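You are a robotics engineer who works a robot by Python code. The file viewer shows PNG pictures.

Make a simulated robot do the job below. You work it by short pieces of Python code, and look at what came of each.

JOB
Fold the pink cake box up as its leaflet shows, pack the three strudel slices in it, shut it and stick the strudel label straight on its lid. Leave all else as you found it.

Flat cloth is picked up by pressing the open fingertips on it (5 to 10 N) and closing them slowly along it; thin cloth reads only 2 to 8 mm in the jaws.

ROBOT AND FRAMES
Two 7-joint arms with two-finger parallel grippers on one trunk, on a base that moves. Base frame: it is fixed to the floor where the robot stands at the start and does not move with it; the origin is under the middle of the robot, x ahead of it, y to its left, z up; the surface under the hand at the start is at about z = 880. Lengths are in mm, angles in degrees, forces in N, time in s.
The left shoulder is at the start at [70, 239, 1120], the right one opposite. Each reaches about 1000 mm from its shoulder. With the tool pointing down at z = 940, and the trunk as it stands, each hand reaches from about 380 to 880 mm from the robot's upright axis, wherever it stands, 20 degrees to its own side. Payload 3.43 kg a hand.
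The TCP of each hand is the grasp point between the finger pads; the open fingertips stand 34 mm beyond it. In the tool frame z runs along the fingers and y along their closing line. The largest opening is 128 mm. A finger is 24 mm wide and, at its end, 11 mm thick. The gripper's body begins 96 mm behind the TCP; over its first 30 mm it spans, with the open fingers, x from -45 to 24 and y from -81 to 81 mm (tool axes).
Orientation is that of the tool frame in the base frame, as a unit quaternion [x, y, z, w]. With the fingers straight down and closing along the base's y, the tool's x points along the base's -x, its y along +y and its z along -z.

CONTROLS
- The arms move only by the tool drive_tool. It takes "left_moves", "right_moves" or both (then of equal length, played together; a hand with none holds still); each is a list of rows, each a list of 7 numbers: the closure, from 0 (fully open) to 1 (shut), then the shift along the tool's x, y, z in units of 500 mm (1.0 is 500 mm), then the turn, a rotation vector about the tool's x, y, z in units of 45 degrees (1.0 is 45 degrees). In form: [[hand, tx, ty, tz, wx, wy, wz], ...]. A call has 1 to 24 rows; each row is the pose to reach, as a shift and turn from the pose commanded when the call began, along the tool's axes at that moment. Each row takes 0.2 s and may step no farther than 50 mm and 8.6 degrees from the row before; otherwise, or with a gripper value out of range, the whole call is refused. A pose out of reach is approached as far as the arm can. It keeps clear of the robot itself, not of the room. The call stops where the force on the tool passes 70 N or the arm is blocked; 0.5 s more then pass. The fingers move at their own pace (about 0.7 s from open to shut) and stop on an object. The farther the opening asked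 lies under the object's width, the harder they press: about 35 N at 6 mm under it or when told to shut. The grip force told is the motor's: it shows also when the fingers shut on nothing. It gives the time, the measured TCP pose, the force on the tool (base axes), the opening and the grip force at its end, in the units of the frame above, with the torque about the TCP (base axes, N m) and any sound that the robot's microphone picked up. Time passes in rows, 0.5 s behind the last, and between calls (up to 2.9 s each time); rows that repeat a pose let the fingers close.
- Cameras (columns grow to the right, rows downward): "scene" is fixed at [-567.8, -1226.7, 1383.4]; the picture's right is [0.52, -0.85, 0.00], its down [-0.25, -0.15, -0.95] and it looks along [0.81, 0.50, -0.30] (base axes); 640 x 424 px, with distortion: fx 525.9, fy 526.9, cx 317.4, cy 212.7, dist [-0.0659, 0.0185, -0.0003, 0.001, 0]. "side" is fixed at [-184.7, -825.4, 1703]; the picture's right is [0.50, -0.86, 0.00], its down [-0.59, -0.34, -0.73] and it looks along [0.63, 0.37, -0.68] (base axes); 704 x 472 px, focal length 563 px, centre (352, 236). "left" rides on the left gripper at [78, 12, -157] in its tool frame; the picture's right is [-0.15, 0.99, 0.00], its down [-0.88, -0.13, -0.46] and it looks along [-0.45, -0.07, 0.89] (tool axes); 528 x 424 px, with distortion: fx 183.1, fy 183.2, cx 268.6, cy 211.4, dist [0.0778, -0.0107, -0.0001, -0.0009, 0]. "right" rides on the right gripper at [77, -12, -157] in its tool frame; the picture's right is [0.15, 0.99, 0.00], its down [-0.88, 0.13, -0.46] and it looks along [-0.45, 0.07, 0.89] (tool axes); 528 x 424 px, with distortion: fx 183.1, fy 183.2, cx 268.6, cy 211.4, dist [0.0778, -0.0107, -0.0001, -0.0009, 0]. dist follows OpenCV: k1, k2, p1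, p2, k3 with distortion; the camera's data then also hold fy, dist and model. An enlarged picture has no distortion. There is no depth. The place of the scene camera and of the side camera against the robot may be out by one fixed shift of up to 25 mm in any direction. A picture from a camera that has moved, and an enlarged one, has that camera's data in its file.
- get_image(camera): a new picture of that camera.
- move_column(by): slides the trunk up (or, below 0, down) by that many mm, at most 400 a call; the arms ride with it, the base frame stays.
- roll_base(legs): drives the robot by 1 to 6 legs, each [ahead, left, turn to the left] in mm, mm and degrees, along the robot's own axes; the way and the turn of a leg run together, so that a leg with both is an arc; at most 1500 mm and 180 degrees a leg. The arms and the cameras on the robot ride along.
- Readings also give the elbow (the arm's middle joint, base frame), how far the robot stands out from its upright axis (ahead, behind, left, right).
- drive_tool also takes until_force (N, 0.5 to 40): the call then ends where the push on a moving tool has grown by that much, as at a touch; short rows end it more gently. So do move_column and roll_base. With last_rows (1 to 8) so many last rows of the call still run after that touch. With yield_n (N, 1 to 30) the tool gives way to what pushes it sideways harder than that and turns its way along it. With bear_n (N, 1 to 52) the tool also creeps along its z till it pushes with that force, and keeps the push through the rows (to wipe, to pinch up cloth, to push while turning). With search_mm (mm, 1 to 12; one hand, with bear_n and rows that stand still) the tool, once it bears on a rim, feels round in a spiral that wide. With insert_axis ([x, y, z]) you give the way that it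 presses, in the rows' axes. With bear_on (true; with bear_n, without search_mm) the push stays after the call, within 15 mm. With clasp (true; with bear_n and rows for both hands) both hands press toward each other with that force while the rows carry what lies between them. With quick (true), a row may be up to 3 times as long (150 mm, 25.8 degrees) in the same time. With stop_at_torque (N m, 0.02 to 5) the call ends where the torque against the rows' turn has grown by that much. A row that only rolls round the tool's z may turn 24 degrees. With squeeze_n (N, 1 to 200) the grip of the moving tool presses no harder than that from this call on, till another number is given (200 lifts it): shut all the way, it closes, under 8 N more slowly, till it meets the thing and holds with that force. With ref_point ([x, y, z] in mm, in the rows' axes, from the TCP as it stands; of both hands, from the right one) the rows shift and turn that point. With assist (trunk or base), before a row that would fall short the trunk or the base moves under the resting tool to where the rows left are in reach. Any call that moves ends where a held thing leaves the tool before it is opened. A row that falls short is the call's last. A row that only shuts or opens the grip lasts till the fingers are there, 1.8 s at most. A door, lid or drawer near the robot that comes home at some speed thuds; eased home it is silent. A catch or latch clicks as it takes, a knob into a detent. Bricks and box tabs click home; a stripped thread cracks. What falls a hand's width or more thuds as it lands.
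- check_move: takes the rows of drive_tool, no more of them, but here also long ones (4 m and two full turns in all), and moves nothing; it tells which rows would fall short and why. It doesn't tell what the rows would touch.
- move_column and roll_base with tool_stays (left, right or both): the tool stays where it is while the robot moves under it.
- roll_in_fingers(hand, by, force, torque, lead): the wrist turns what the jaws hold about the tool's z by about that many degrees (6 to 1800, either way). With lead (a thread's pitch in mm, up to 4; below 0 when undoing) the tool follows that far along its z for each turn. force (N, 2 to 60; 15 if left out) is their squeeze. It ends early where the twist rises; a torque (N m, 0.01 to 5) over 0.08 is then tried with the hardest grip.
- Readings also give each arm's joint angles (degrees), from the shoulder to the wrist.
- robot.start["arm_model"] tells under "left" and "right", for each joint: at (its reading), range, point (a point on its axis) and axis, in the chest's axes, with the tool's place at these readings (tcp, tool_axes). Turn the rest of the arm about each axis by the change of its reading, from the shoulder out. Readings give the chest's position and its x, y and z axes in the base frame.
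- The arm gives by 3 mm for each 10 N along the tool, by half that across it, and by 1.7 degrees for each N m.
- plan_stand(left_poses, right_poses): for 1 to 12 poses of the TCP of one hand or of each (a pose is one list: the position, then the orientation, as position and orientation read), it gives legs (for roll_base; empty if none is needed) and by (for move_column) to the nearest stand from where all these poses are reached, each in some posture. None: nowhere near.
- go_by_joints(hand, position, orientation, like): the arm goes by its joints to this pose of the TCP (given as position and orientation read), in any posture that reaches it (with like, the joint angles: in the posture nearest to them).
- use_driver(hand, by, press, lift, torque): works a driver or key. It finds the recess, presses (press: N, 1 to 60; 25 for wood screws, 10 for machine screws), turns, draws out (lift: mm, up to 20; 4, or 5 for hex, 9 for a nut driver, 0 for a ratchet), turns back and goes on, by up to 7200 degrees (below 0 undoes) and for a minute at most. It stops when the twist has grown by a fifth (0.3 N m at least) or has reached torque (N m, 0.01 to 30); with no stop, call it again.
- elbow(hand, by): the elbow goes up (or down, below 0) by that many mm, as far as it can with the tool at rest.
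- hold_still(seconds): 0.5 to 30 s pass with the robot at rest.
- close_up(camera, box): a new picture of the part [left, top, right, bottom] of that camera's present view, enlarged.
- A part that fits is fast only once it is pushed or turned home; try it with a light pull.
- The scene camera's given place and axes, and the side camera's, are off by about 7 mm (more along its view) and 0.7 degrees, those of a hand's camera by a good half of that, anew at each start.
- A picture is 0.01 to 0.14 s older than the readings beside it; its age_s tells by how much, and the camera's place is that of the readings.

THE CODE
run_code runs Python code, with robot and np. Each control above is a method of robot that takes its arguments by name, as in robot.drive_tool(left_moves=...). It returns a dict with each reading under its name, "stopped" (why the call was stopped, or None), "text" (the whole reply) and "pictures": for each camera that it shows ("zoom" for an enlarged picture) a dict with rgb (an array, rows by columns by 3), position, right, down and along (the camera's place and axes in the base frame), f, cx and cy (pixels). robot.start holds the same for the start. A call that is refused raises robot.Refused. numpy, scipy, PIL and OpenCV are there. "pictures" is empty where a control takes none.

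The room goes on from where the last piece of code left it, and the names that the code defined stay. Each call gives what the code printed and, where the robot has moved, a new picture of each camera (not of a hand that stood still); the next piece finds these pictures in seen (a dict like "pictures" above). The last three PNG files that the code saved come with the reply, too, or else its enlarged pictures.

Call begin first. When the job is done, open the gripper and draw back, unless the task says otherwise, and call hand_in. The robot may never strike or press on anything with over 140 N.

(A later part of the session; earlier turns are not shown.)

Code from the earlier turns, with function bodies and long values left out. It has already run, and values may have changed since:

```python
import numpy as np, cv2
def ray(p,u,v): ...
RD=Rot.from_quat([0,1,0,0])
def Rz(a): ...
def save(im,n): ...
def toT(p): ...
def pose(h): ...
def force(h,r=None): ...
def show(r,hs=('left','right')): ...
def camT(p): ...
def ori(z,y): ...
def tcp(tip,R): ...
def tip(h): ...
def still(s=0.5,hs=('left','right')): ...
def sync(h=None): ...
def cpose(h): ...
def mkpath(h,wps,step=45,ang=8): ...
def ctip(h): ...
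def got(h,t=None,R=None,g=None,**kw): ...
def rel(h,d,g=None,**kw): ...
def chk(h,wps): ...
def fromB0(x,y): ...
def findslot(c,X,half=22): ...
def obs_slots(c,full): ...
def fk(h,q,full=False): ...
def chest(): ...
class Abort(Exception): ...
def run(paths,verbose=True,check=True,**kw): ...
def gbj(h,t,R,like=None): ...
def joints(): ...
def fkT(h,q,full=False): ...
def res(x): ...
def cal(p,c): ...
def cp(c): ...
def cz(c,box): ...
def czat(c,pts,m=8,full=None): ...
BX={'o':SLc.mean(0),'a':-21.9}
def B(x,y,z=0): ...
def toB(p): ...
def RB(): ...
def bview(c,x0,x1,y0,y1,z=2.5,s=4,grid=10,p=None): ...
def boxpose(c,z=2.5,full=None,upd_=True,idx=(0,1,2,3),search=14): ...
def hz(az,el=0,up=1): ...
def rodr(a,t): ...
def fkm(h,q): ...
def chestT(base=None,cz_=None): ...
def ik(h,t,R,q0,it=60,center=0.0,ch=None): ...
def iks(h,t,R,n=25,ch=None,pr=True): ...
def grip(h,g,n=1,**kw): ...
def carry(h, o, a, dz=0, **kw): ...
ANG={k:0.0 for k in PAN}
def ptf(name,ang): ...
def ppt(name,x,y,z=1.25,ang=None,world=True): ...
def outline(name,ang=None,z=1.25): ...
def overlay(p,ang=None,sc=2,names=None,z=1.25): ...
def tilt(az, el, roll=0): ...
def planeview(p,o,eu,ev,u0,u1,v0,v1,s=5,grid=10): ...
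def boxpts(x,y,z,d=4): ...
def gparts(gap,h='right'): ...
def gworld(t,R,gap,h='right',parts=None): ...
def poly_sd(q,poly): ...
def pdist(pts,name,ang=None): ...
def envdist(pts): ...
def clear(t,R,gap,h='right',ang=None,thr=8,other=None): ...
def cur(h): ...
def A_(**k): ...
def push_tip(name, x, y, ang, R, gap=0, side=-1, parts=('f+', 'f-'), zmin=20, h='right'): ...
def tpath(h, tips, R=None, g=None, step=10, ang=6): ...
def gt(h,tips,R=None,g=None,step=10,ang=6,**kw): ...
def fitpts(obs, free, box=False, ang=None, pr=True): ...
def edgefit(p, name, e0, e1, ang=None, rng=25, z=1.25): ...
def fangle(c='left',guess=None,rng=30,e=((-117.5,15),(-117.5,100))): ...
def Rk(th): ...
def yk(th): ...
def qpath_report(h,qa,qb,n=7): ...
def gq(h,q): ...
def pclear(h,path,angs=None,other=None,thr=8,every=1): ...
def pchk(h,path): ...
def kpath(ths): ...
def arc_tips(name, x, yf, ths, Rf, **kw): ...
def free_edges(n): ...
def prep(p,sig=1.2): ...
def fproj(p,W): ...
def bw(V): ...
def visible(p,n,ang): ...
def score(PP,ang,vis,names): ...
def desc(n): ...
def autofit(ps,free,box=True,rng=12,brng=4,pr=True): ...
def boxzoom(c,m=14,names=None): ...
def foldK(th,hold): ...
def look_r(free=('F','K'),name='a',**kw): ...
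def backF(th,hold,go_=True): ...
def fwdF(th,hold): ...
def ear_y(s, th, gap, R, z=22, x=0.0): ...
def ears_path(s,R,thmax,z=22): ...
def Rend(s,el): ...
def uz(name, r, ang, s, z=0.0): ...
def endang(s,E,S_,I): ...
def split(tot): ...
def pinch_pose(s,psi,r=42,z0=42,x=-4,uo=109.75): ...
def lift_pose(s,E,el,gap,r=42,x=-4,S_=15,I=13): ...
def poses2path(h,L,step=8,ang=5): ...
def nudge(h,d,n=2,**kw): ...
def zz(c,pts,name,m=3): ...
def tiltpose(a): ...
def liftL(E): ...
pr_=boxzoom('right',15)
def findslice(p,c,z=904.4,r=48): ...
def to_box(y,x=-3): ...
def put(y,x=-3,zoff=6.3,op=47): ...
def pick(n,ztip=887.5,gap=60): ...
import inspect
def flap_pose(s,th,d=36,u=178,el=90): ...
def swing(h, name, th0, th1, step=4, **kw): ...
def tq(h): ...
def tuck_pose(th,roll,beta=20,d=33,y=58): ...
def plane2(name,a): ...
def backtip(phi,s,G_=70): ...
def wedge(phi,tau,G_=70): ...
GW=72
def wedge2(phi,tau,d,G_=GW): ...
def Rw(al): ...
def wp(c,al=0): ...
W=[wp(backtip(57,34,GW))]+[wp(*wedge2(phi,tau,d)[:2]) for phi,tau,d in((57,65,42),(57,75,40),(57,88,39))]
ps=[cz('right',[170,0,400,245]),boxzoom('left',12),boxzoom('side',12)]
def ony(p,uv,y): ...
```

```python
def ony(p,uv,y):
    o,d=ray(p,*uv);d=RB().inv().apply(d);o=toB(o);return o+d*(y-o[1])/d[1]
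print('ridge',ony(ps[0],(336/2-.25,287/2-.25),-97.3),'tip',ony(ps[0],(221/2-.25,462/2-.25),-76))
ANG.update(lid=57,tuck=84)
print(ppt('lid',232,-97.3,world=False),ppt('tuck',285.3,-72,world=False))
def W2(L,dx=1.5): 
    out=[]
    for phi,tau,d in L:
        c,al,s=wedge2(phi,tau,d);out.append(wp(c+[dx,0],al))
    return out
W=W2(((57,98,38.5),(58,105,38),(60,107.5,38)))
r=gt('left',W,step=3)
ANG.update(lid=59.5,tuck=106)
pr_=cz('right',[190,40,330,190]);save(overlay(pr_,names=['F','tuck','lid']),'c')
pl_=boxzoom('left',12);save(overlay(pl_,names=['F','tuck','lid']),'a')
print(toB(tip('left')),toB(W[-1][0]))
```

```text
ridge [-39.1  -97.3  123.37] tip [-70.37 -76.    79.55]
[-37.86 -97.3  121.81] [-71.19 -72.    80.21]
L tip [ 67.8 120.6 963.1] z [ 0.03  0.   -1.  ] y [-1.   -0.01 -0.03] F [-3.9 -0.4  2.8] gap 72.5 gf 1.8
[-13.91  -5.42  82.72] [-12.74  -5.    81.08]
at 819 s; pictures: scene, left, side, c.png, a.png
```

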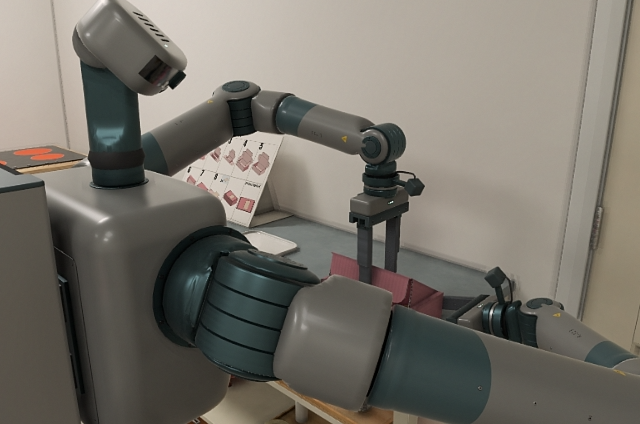

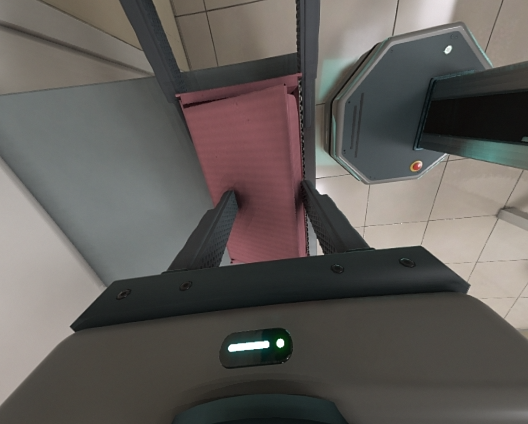

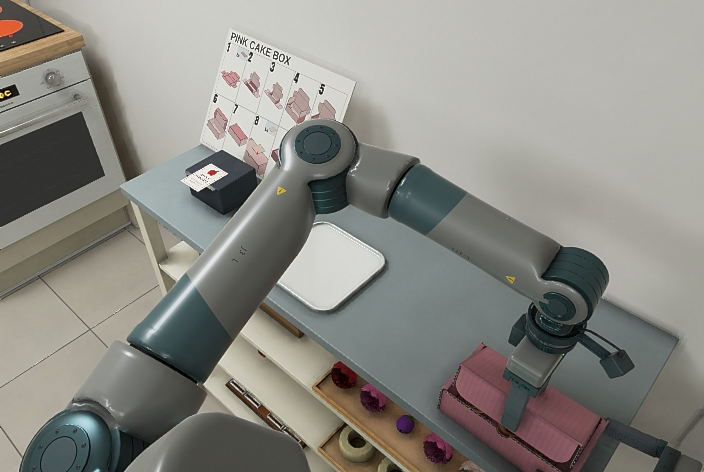

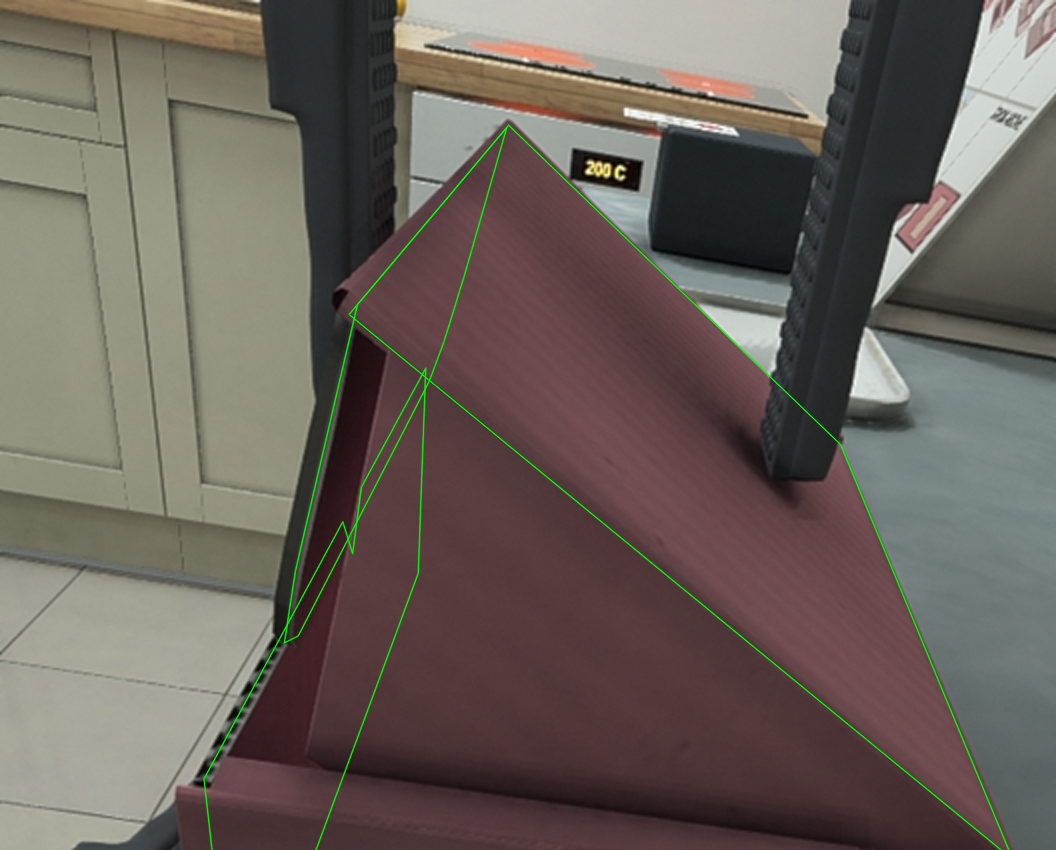

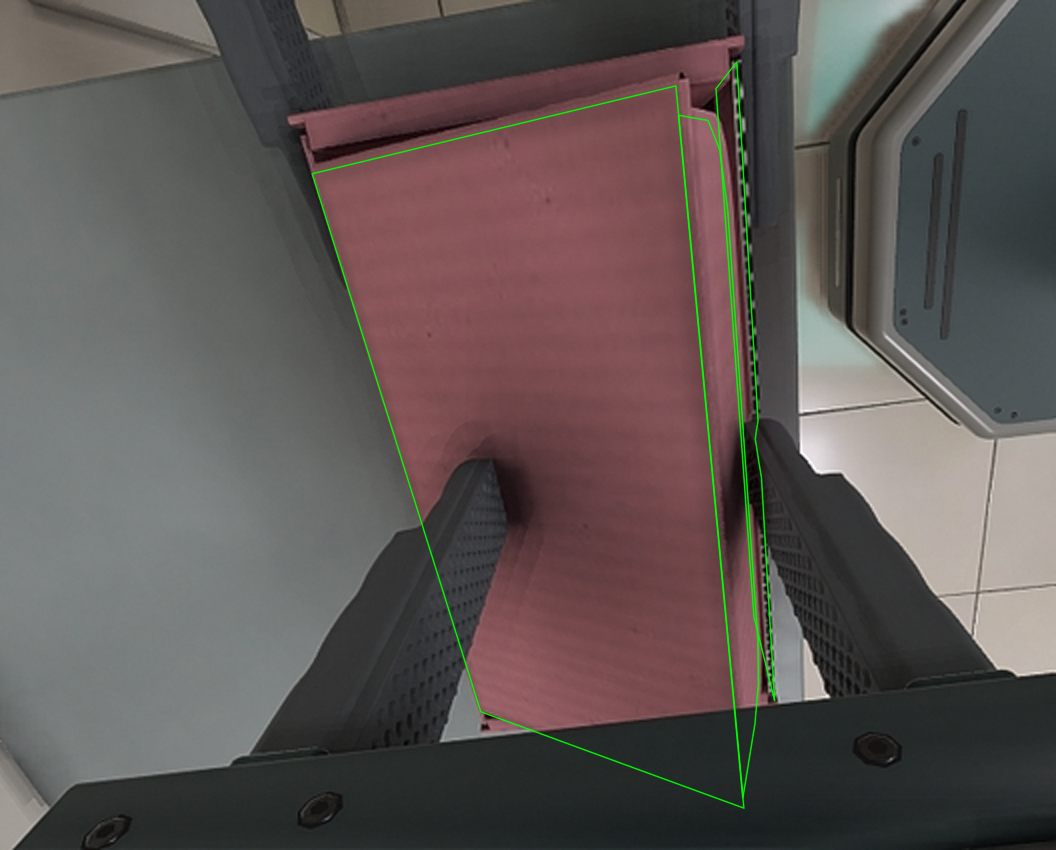

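```python
W=W2(((62,108,37.5),(65,107,37),(67,105.5,36.5)),dx=2.0)
W=[(w[0]-[0,0,0.8],w[1]) for w in W]
r=gt('left',W,step=2.5,ang=2,until_force=12)
ANG.update(lid=66,tuck=105)
pr_=cz('right',[190,60,330,200]);save(overlay(pr_,names=['F','tuck','lid']),'c')
pl_=boxzoom('side',12);save(cv2.resize(pl_['rgb'],None,fx=1.6,fy=1.6,interpolation=cv2.INTER_CUBIC),'a')
print(toB(tip('left')),toB(W[-1][0]))
```

```text
L tip [ 66.7 120.1 954.7] z [ 0.14 -0.   -0.99] y [-0.99 -0.01 -0.14] F [-0.9  0.2  2.5] gap 72.6 gf 2.2
[-15.07  -5.89  74.32] [-15.3   -5.    72.29]
at 821 s; pictures: scene, left, side, c.png, a.png
```

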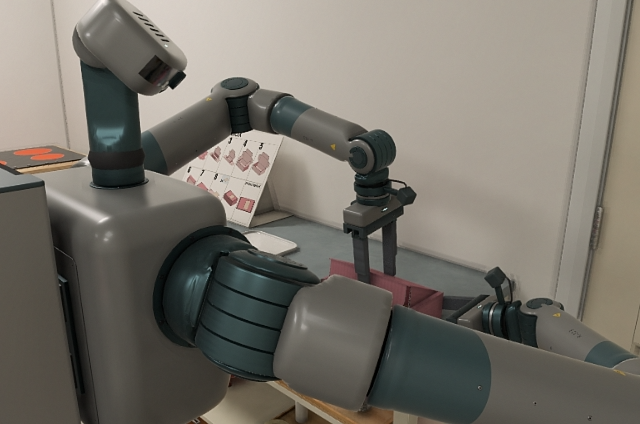

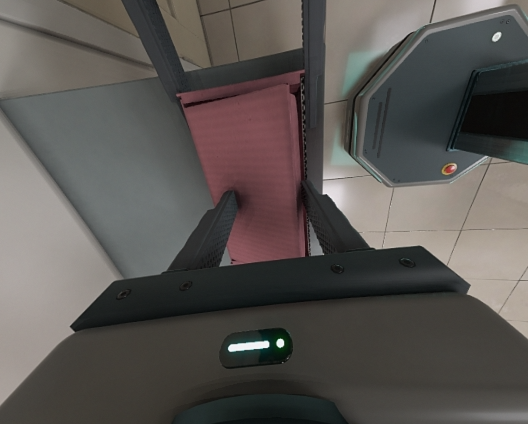

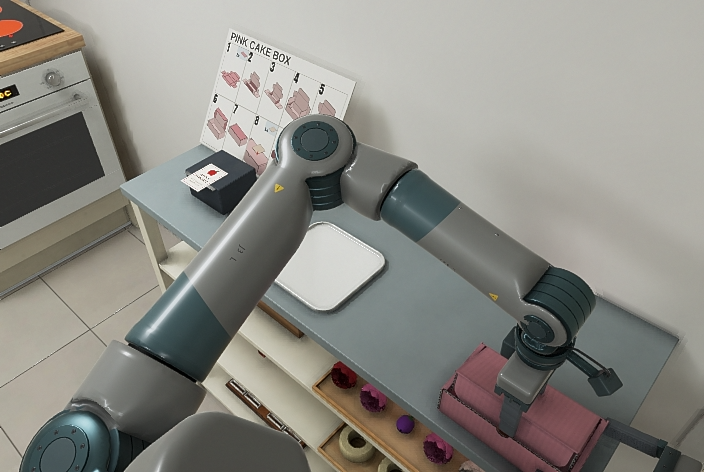

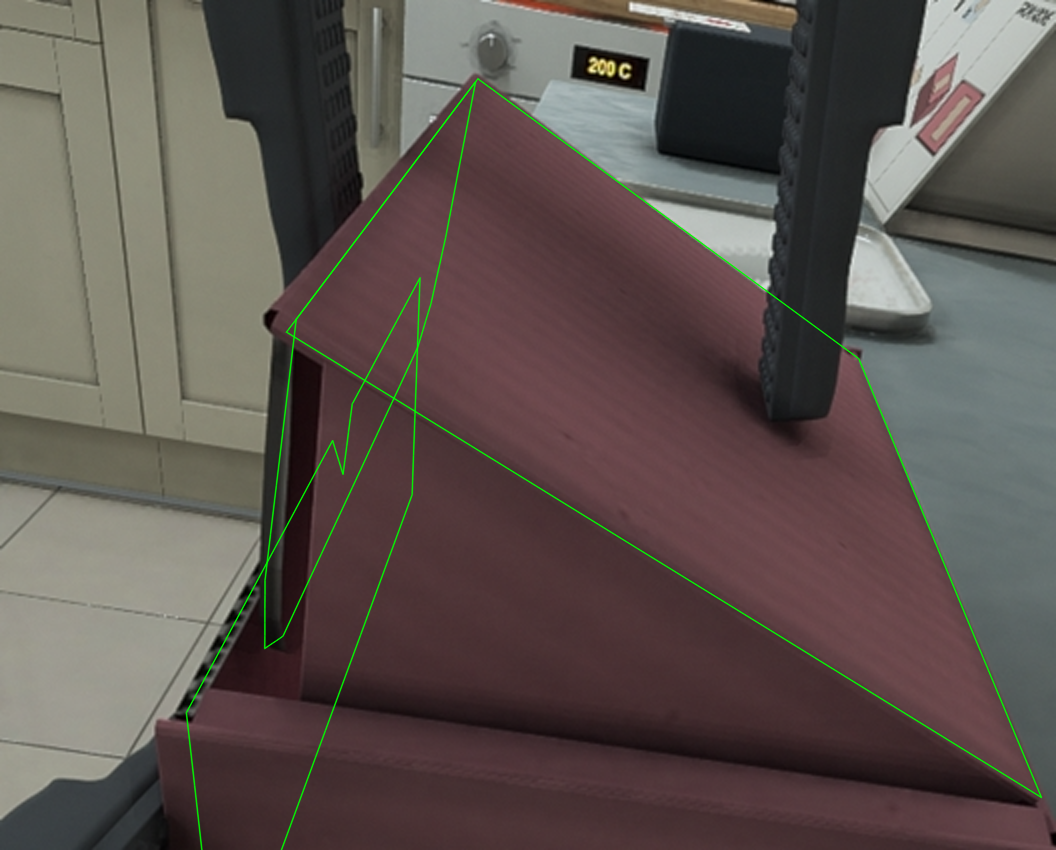

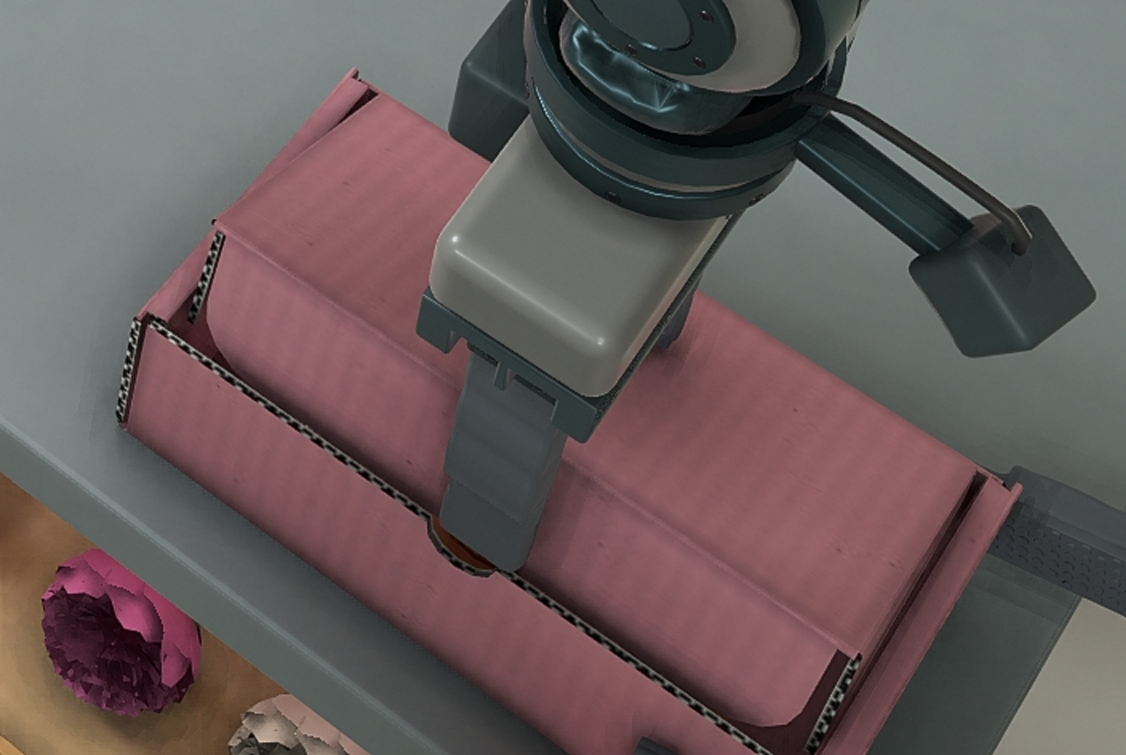

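```python
def bp(phi,s,al=0):
    o,n,u=plane2('lid',A_(lid=phi));b=o-u*s;a=np.radians(al)
    return wp(b-GW/2*np.array([np.cos(a),np.sin(a)]),al)
W=[bp(69.5,67,5),bp(70,58,2),bp(70,40,0),bp(70,22,0),bp(76,20),bp(82,20)]
for w in W: print(np.round(toB(w[0]),1),clear(*w,GW,'left',A_(lid=90,tuck=90),thr=9,other=cur('right')))
r=gt('left',W,step=4,ang=2,until_force=14)
ANG.update(lid=81,tuck=97)
still(0.5)
pr_=cz('right',[180,80,360,240]);save(overlay(pr_,names=['F','tuck','lid']),'c')
pl_=boxzoom('side',12);save(cv2.resize(pl_['rgb'],None,fx=1.6,fy=1.6,interpolation=cv2.INTER_CUBIC),'a')
print(toB(tip('left')),toB(W[-1][0]))
```

```text
[-21.5  -5.   74.4] 
[-30.3  -5.   78.9] 
[-47.2  -5.   86.2] 
[-64.2  -5.   92.3] 
[-69.   -5.   83.5] 
[-71.   -5.   73.8] 
L tip [ 11.5 119.9 956.6] z [ 0.01 -0.   -1.  ] y [-1.   -0.01 -0.01] F [1.  0.5 3.7] gap 72.3 gf 0.8
L tip [ 11.5 119.8 956.3] z [ 0.01 -0.   -1.  ] y [-1.   -0.01 -0.01] F [1.3 0.4 3.8] gap 72.3 gf 0.6
R tip [ 80.9  59.2 905.3] z [-0.02  0.97 -0.26] y [ 1.    0.02 -0.  ] F [-2.7 -0.5 -0.1] gap 120.4 gf 7.9
[-70.27  -5.57  75.9 ] [-70.99  -5.    73.85]
at 826 s; pictures: scene, left, side, c.png, a.png
```

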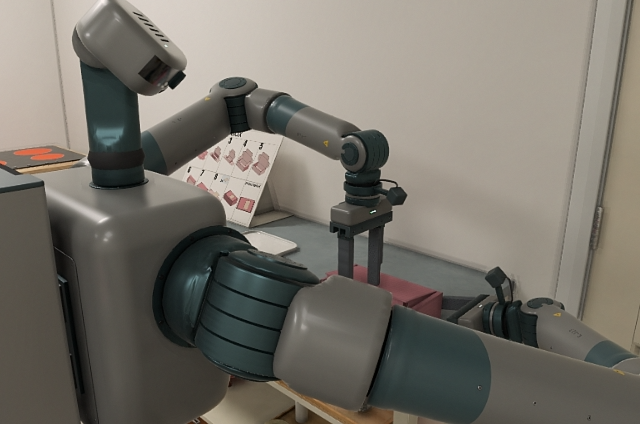

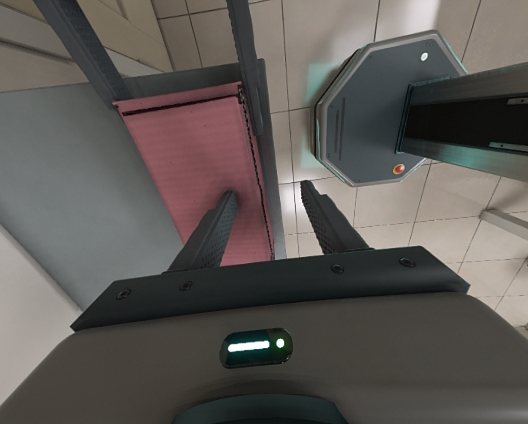

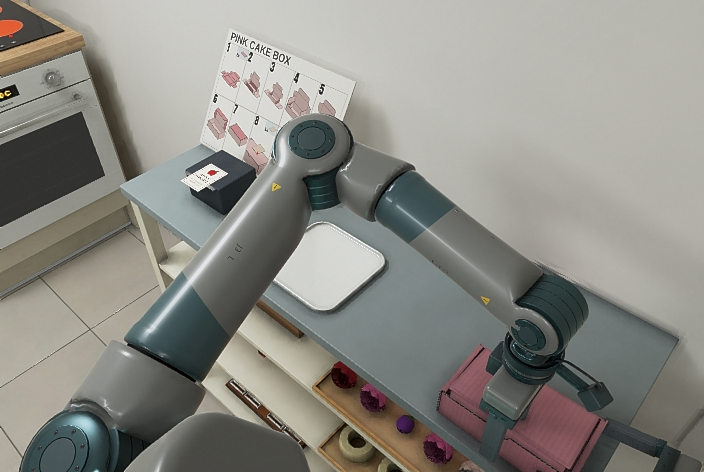

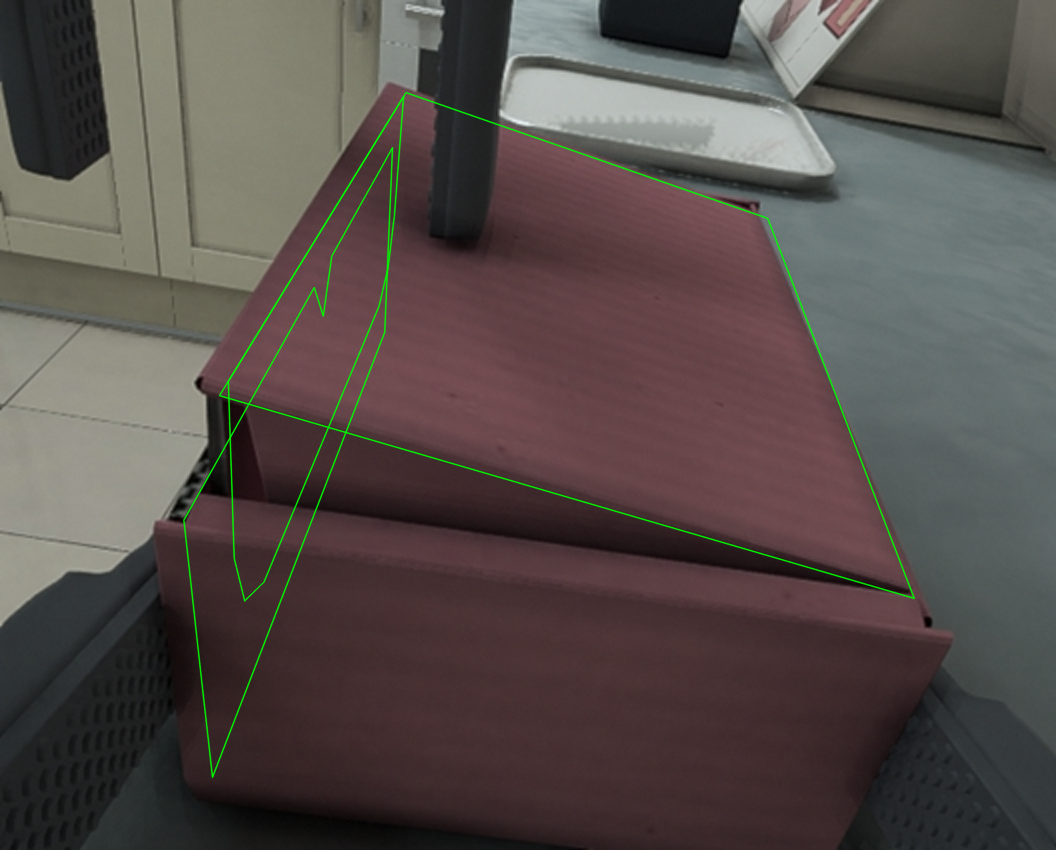

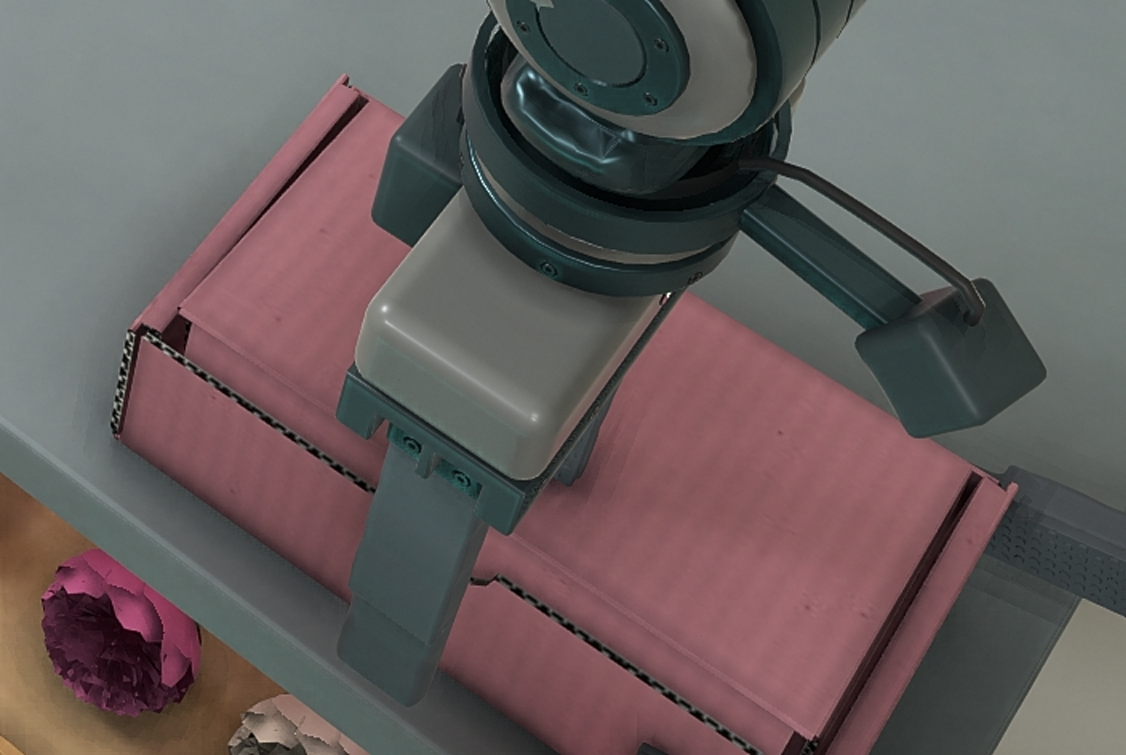

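```python
t=toB(ctip('left'))
r=gt('left',[B(t[0],t[1],64)],step=2.5,until_force=7);print(r['text'][-300:] if 'sound' in r['text'].lower() or 'click' in r['text'].lower() else 'no sound')
for z in(62,60.5,59):
    if r['stopped']: break
    r=gt('left',[B(t[0],t[1],z)],step=1,until_force=6)
    print(toB(tip('left')),[ (k,v) for k,v in r.items() if 'sound' in k or 'hear' in k])
still(1.0)
ANG.update(lid=90,tuck=90)
pr_=cz('right',[180,80,360,240]);save(overlay(pr_,names=['F','lid']),'c')
pl_=boxzoom('side',12);save(cv2.resize(pl_['rgb'],None,fx=1.6,fy=1.6,interpolation=cv2.INTER_CUBIC),'a')
print(toB(tip('left')))
```

```text
L tip [  9.7 119.9 947. ] z [ 0.01 -0.   -1.  ] y [-1.   -0.01 -0.01] F [2.8 0.7 7.3] gap 72.2 gf 1.4
no sound
L tip [ 11.  121.1 945. ] z [ 0.02  0.   -1.  ] y [-1.   -0.01 -0.02] F [1.6 1.6 6.2] gap 72.1 gf 0.5
[-70.75  -4.26  64.6 ] []
L tip [ 10.4 119.4 943.7] z [ 0.01 -0.   -1.  ] y [-1.   -0.01 -0.01] F [2.2 0.7 5.8] gap 72.2 gf 0.9
[-71.38  -5.96  63.3 ] []
L tip [ 10.  119.8 941.3] z [ 0.02  0.   -1.  ] y [-1.   -0.01 -0.02] F [3.2 1.  5.9] gap 72.2 gf 1.4
[-71.73  -5.48  60.9 ] []
L tip [  9.9 119.8 941. ] z [ 0.01 -0.   -1.  ] y [-1.   -0.01 -0.01] F [3.5 1.5 4.8] gap 72.2 gf 1.5
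R tip [ 80.9  59.2 905.4] z [-0.02  0.97 -0.26] y [1.   0.02 0.  ] F [-2.   0.8  0.5] gap 120.5 gf 8.7
[-71.87  -5.55  60.6 ]
at 831 s; pictures: scene, left, side, c.png, a.png
```

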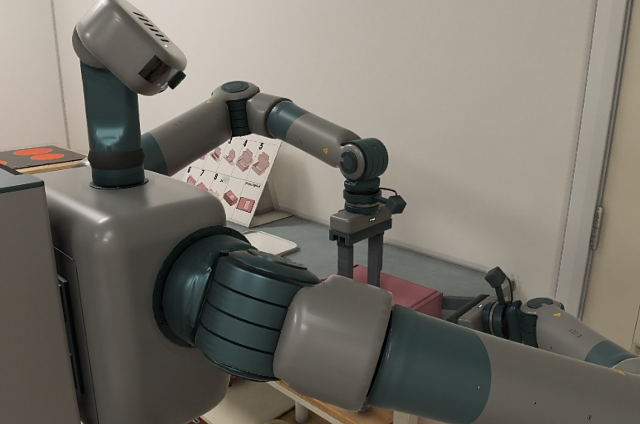

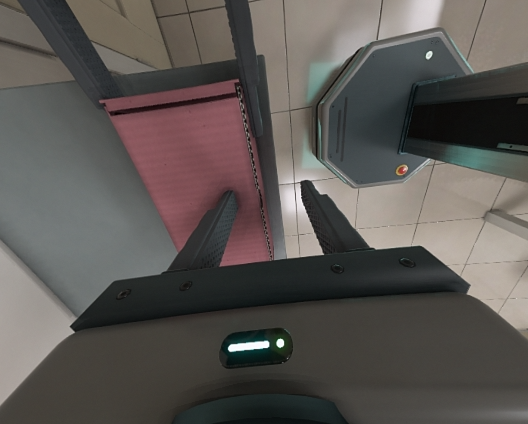

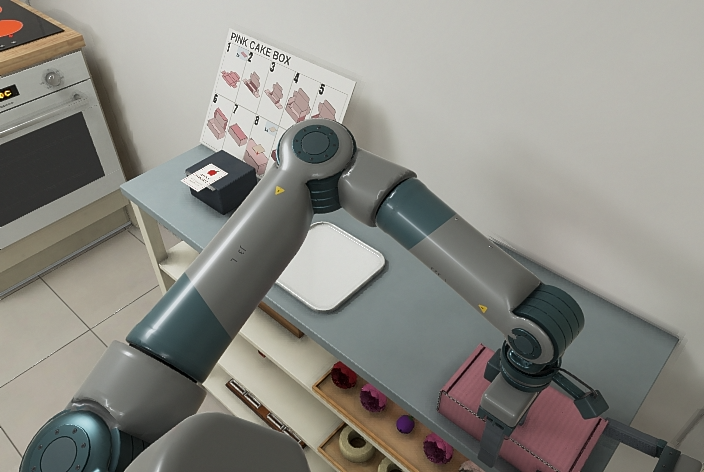

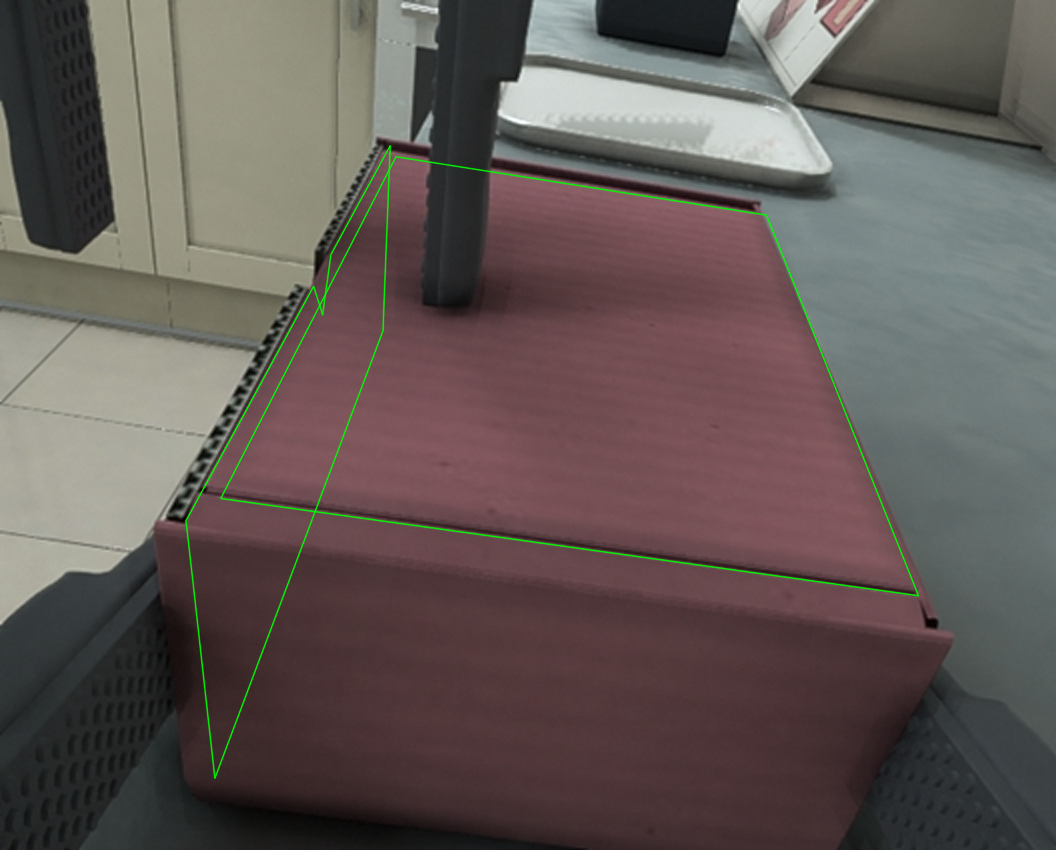

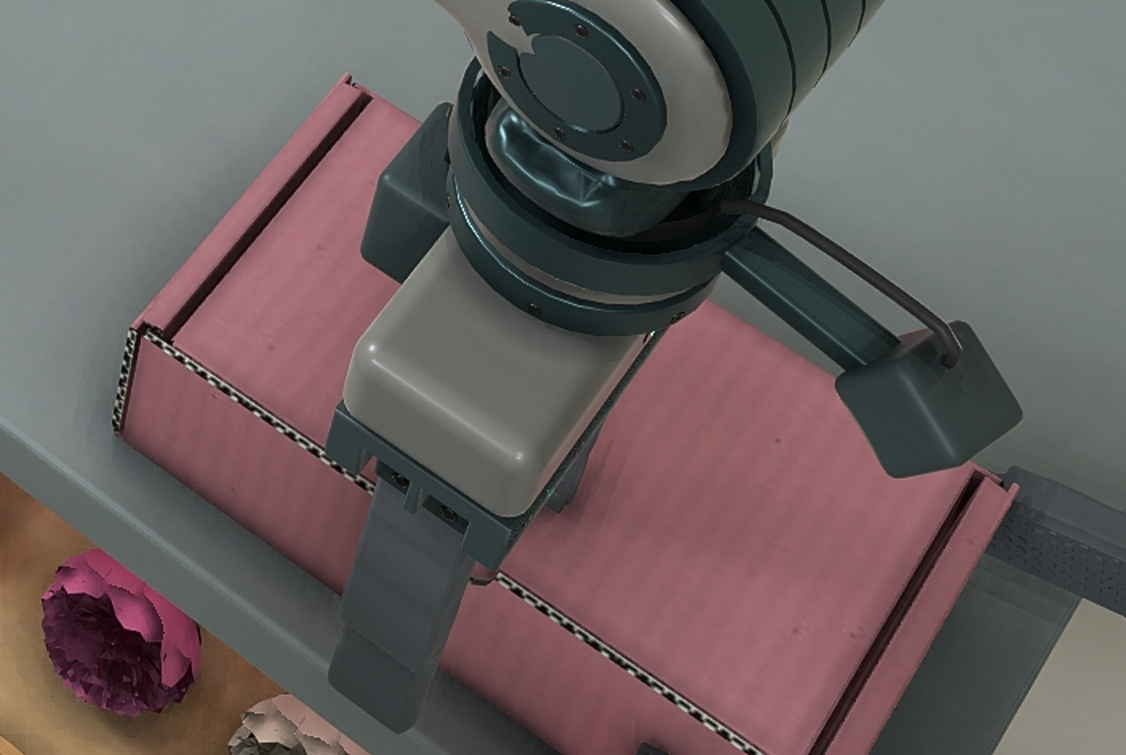

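```python
r=gt('left',[B(t[0]+1.5,t[1],58)],step=1,until_force=6);print(toB(tip('left')))
still(8.0)
gt('left',[B(t[0]+1.5,t[1],72)],step=2)
still(2.0)
pr_=cz('right',[180,80,360,240]);save(overlay(pr_,names=['F','lid']),'c')
pl_=boxzoom('side',12);save(cv2.resize(pl_['rgb'],None,fx=1.6,fy=1.6,interpolation=cv2.INTER_CUBIC),'a')
print(toB(tip('left')))
```

```text
L tip [ 10.9 119.9 940.2] z [ 0.01 -0.   -1.  ] y [-1.   -0.01 -0.01] F [-0.  -0.7  1.7] gap 71.8 gf 0.1
[-70.83  -5.37  59.8 ]
L tip [ 11.3 119.7 940.2] z [ 0.01 -0.   -1.  ] y [-1.   -0.01 -0.01] F [-0.9  0.   2.7] gap 71.8 gf 0.1
R tip [ 81.3  59.1 905.3] z [-0.02  0.97 -0.26] y [ 1.    0.02 -0.  ] F [ 0.5 -1.4 -0.8] gap 120.4 gf 8.5
L tip [ 12.6 119.  952.1] z [ 0. -0. -1.] y [-1.   -0.01 -0.  ] F [-0.1 -0.4 -0.2] gap 71.9 gf 0.0
L tip [ 12.5 119.1 952.1] z [ 0. -0. -1.] y [-1.   -0.01 -0.  ] F [-0.1 -0.6  0.2] gap 71.9 gf 0.0
R tip [ 81.5  59.1 905.4] z [-0.02  0.97 -0.26] y [ 1.    0.02 -0.  ] F [ 0.2 -0.8  0.6] gap 120.4 gf 7.7
[-69.27  -6.21  71.7 ]
at 843 s; pictures: scene, left, side, c.png, a.png
```

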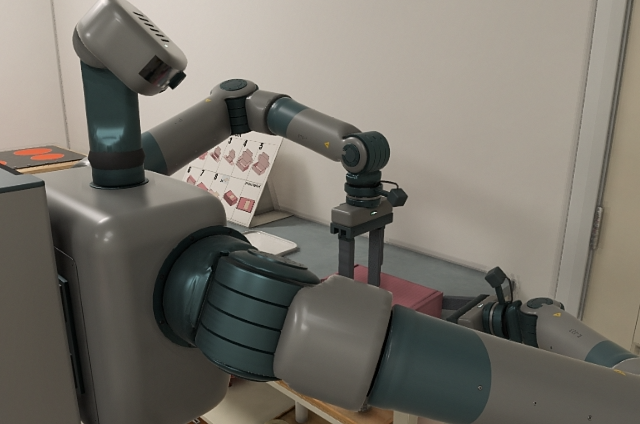

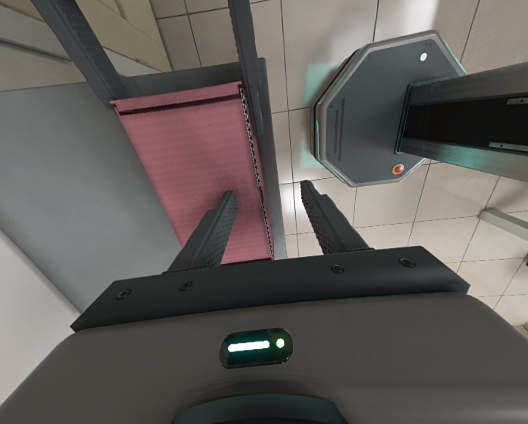

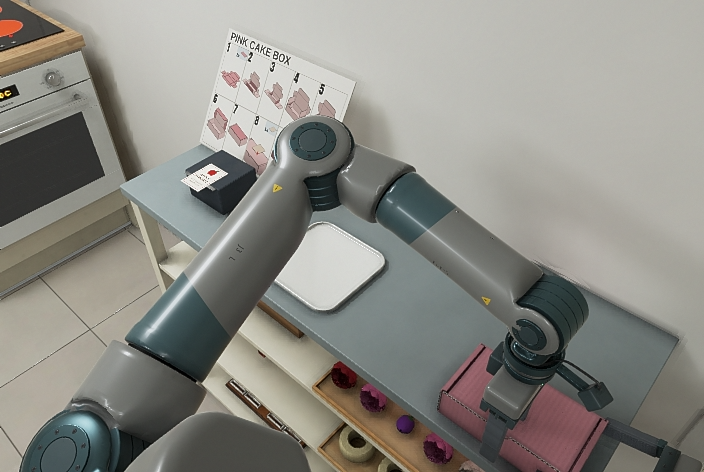

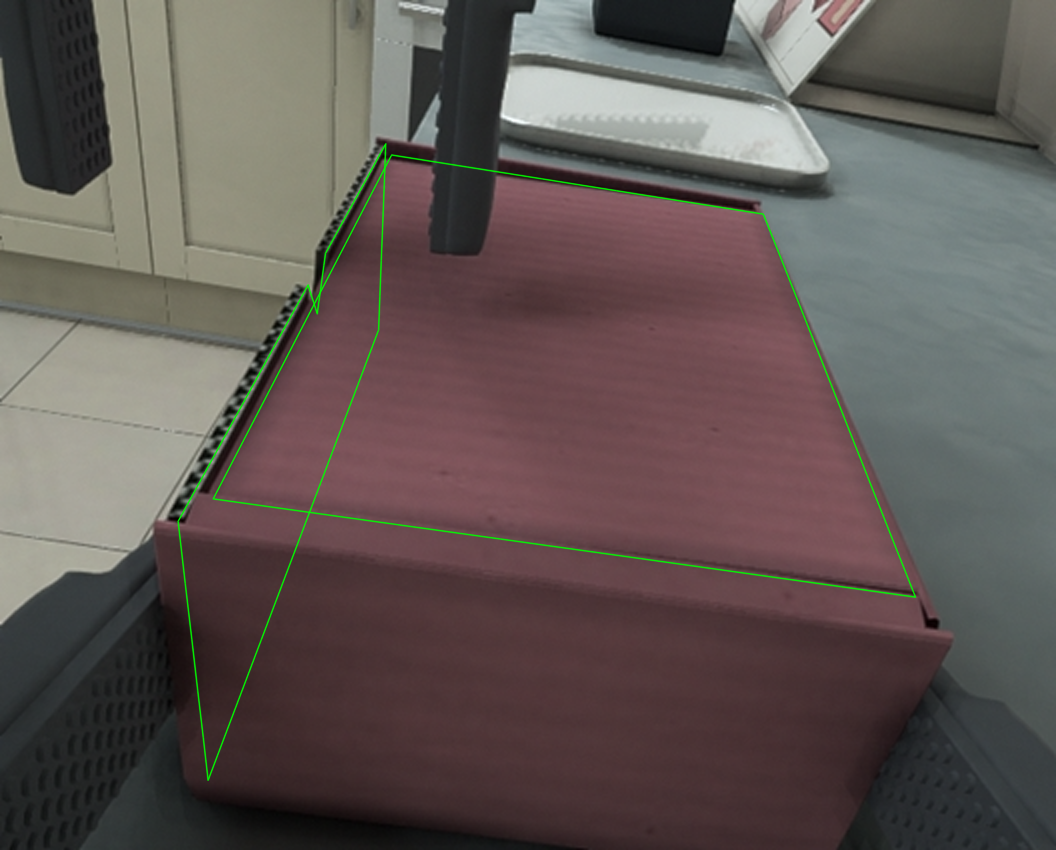

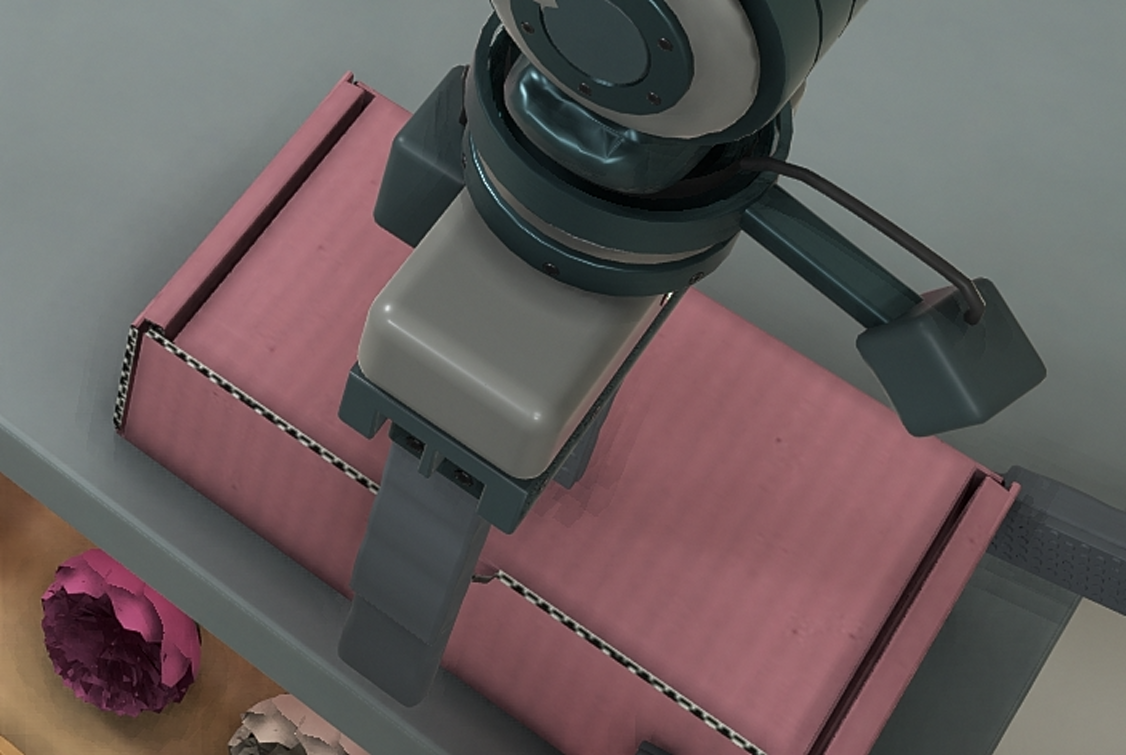

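```python
gt('left',[(B(-10,0,150),RB()*Rz(30)*RD),(B(10,20,190),RB()*RD)],step=15,verbose=False)
grip('right',0.0,3)
t=toB(ctip('right'))
gt('right',[B(t[0],-135,t[2]+3)],step=5,until_force=3)
still(3.0)
ANG.update(lid=90.5,tuck=89.5,dL=90,dR=90)
ps=[czat('right',[B(x,y,z) for x in(-62,62) for y in(-110,110) for z in(0,62)],10),czat('left',[B(x,y,z) for x in(-62,62) for y in(-110,110) for z in(0,62)],10),czat('side',[B(x,y,z) for x in(-62,62) for y in(-110,110) for z in(0,62)],10)]
autofit(ps,['F'],rng=2,brng=2)
for p,n in zip(ps,'abc'): save(cv2.resize(p['rgb'],None,fx=1.8,fy=1.8,interpolation=cv2.INTER_CUBIC),n)
```

```text
R tip [ 82.4  58.8 904.2] z [-0.02  0.97 -0.26] y [ 1.    0.02 -0.  ] F [-0.2 -0.1  0.2] gap 127.5 gf 0.2
R tip [ 82.2  -7.9 907.9] z [-0.01  0.97 -0.26] y [1.   0.02 0.  ] F [ 0.4 -0.3  0.5] gap 127.5 gf 0.0
L tip [  89.9  147.5 1070.4] z [-0.  0. -1.] y [-0.01  1.    0.  ] F [-0.3 -0.3 -0.2] gap 71.9 gf 0.0
R tip [ 81.8  -7.9 907.9] z [-0.02  0.97 -0.26] y [ 1.    0.02 -0.  ] F [-0.8  0.2  0. ] gap 127.5 gf 0.0
box [ 80.6 125.4] 1.3 {'F': 92.6}
at 854 s; pictures: scene, right, left, side, a.png, b.png, c.png
```

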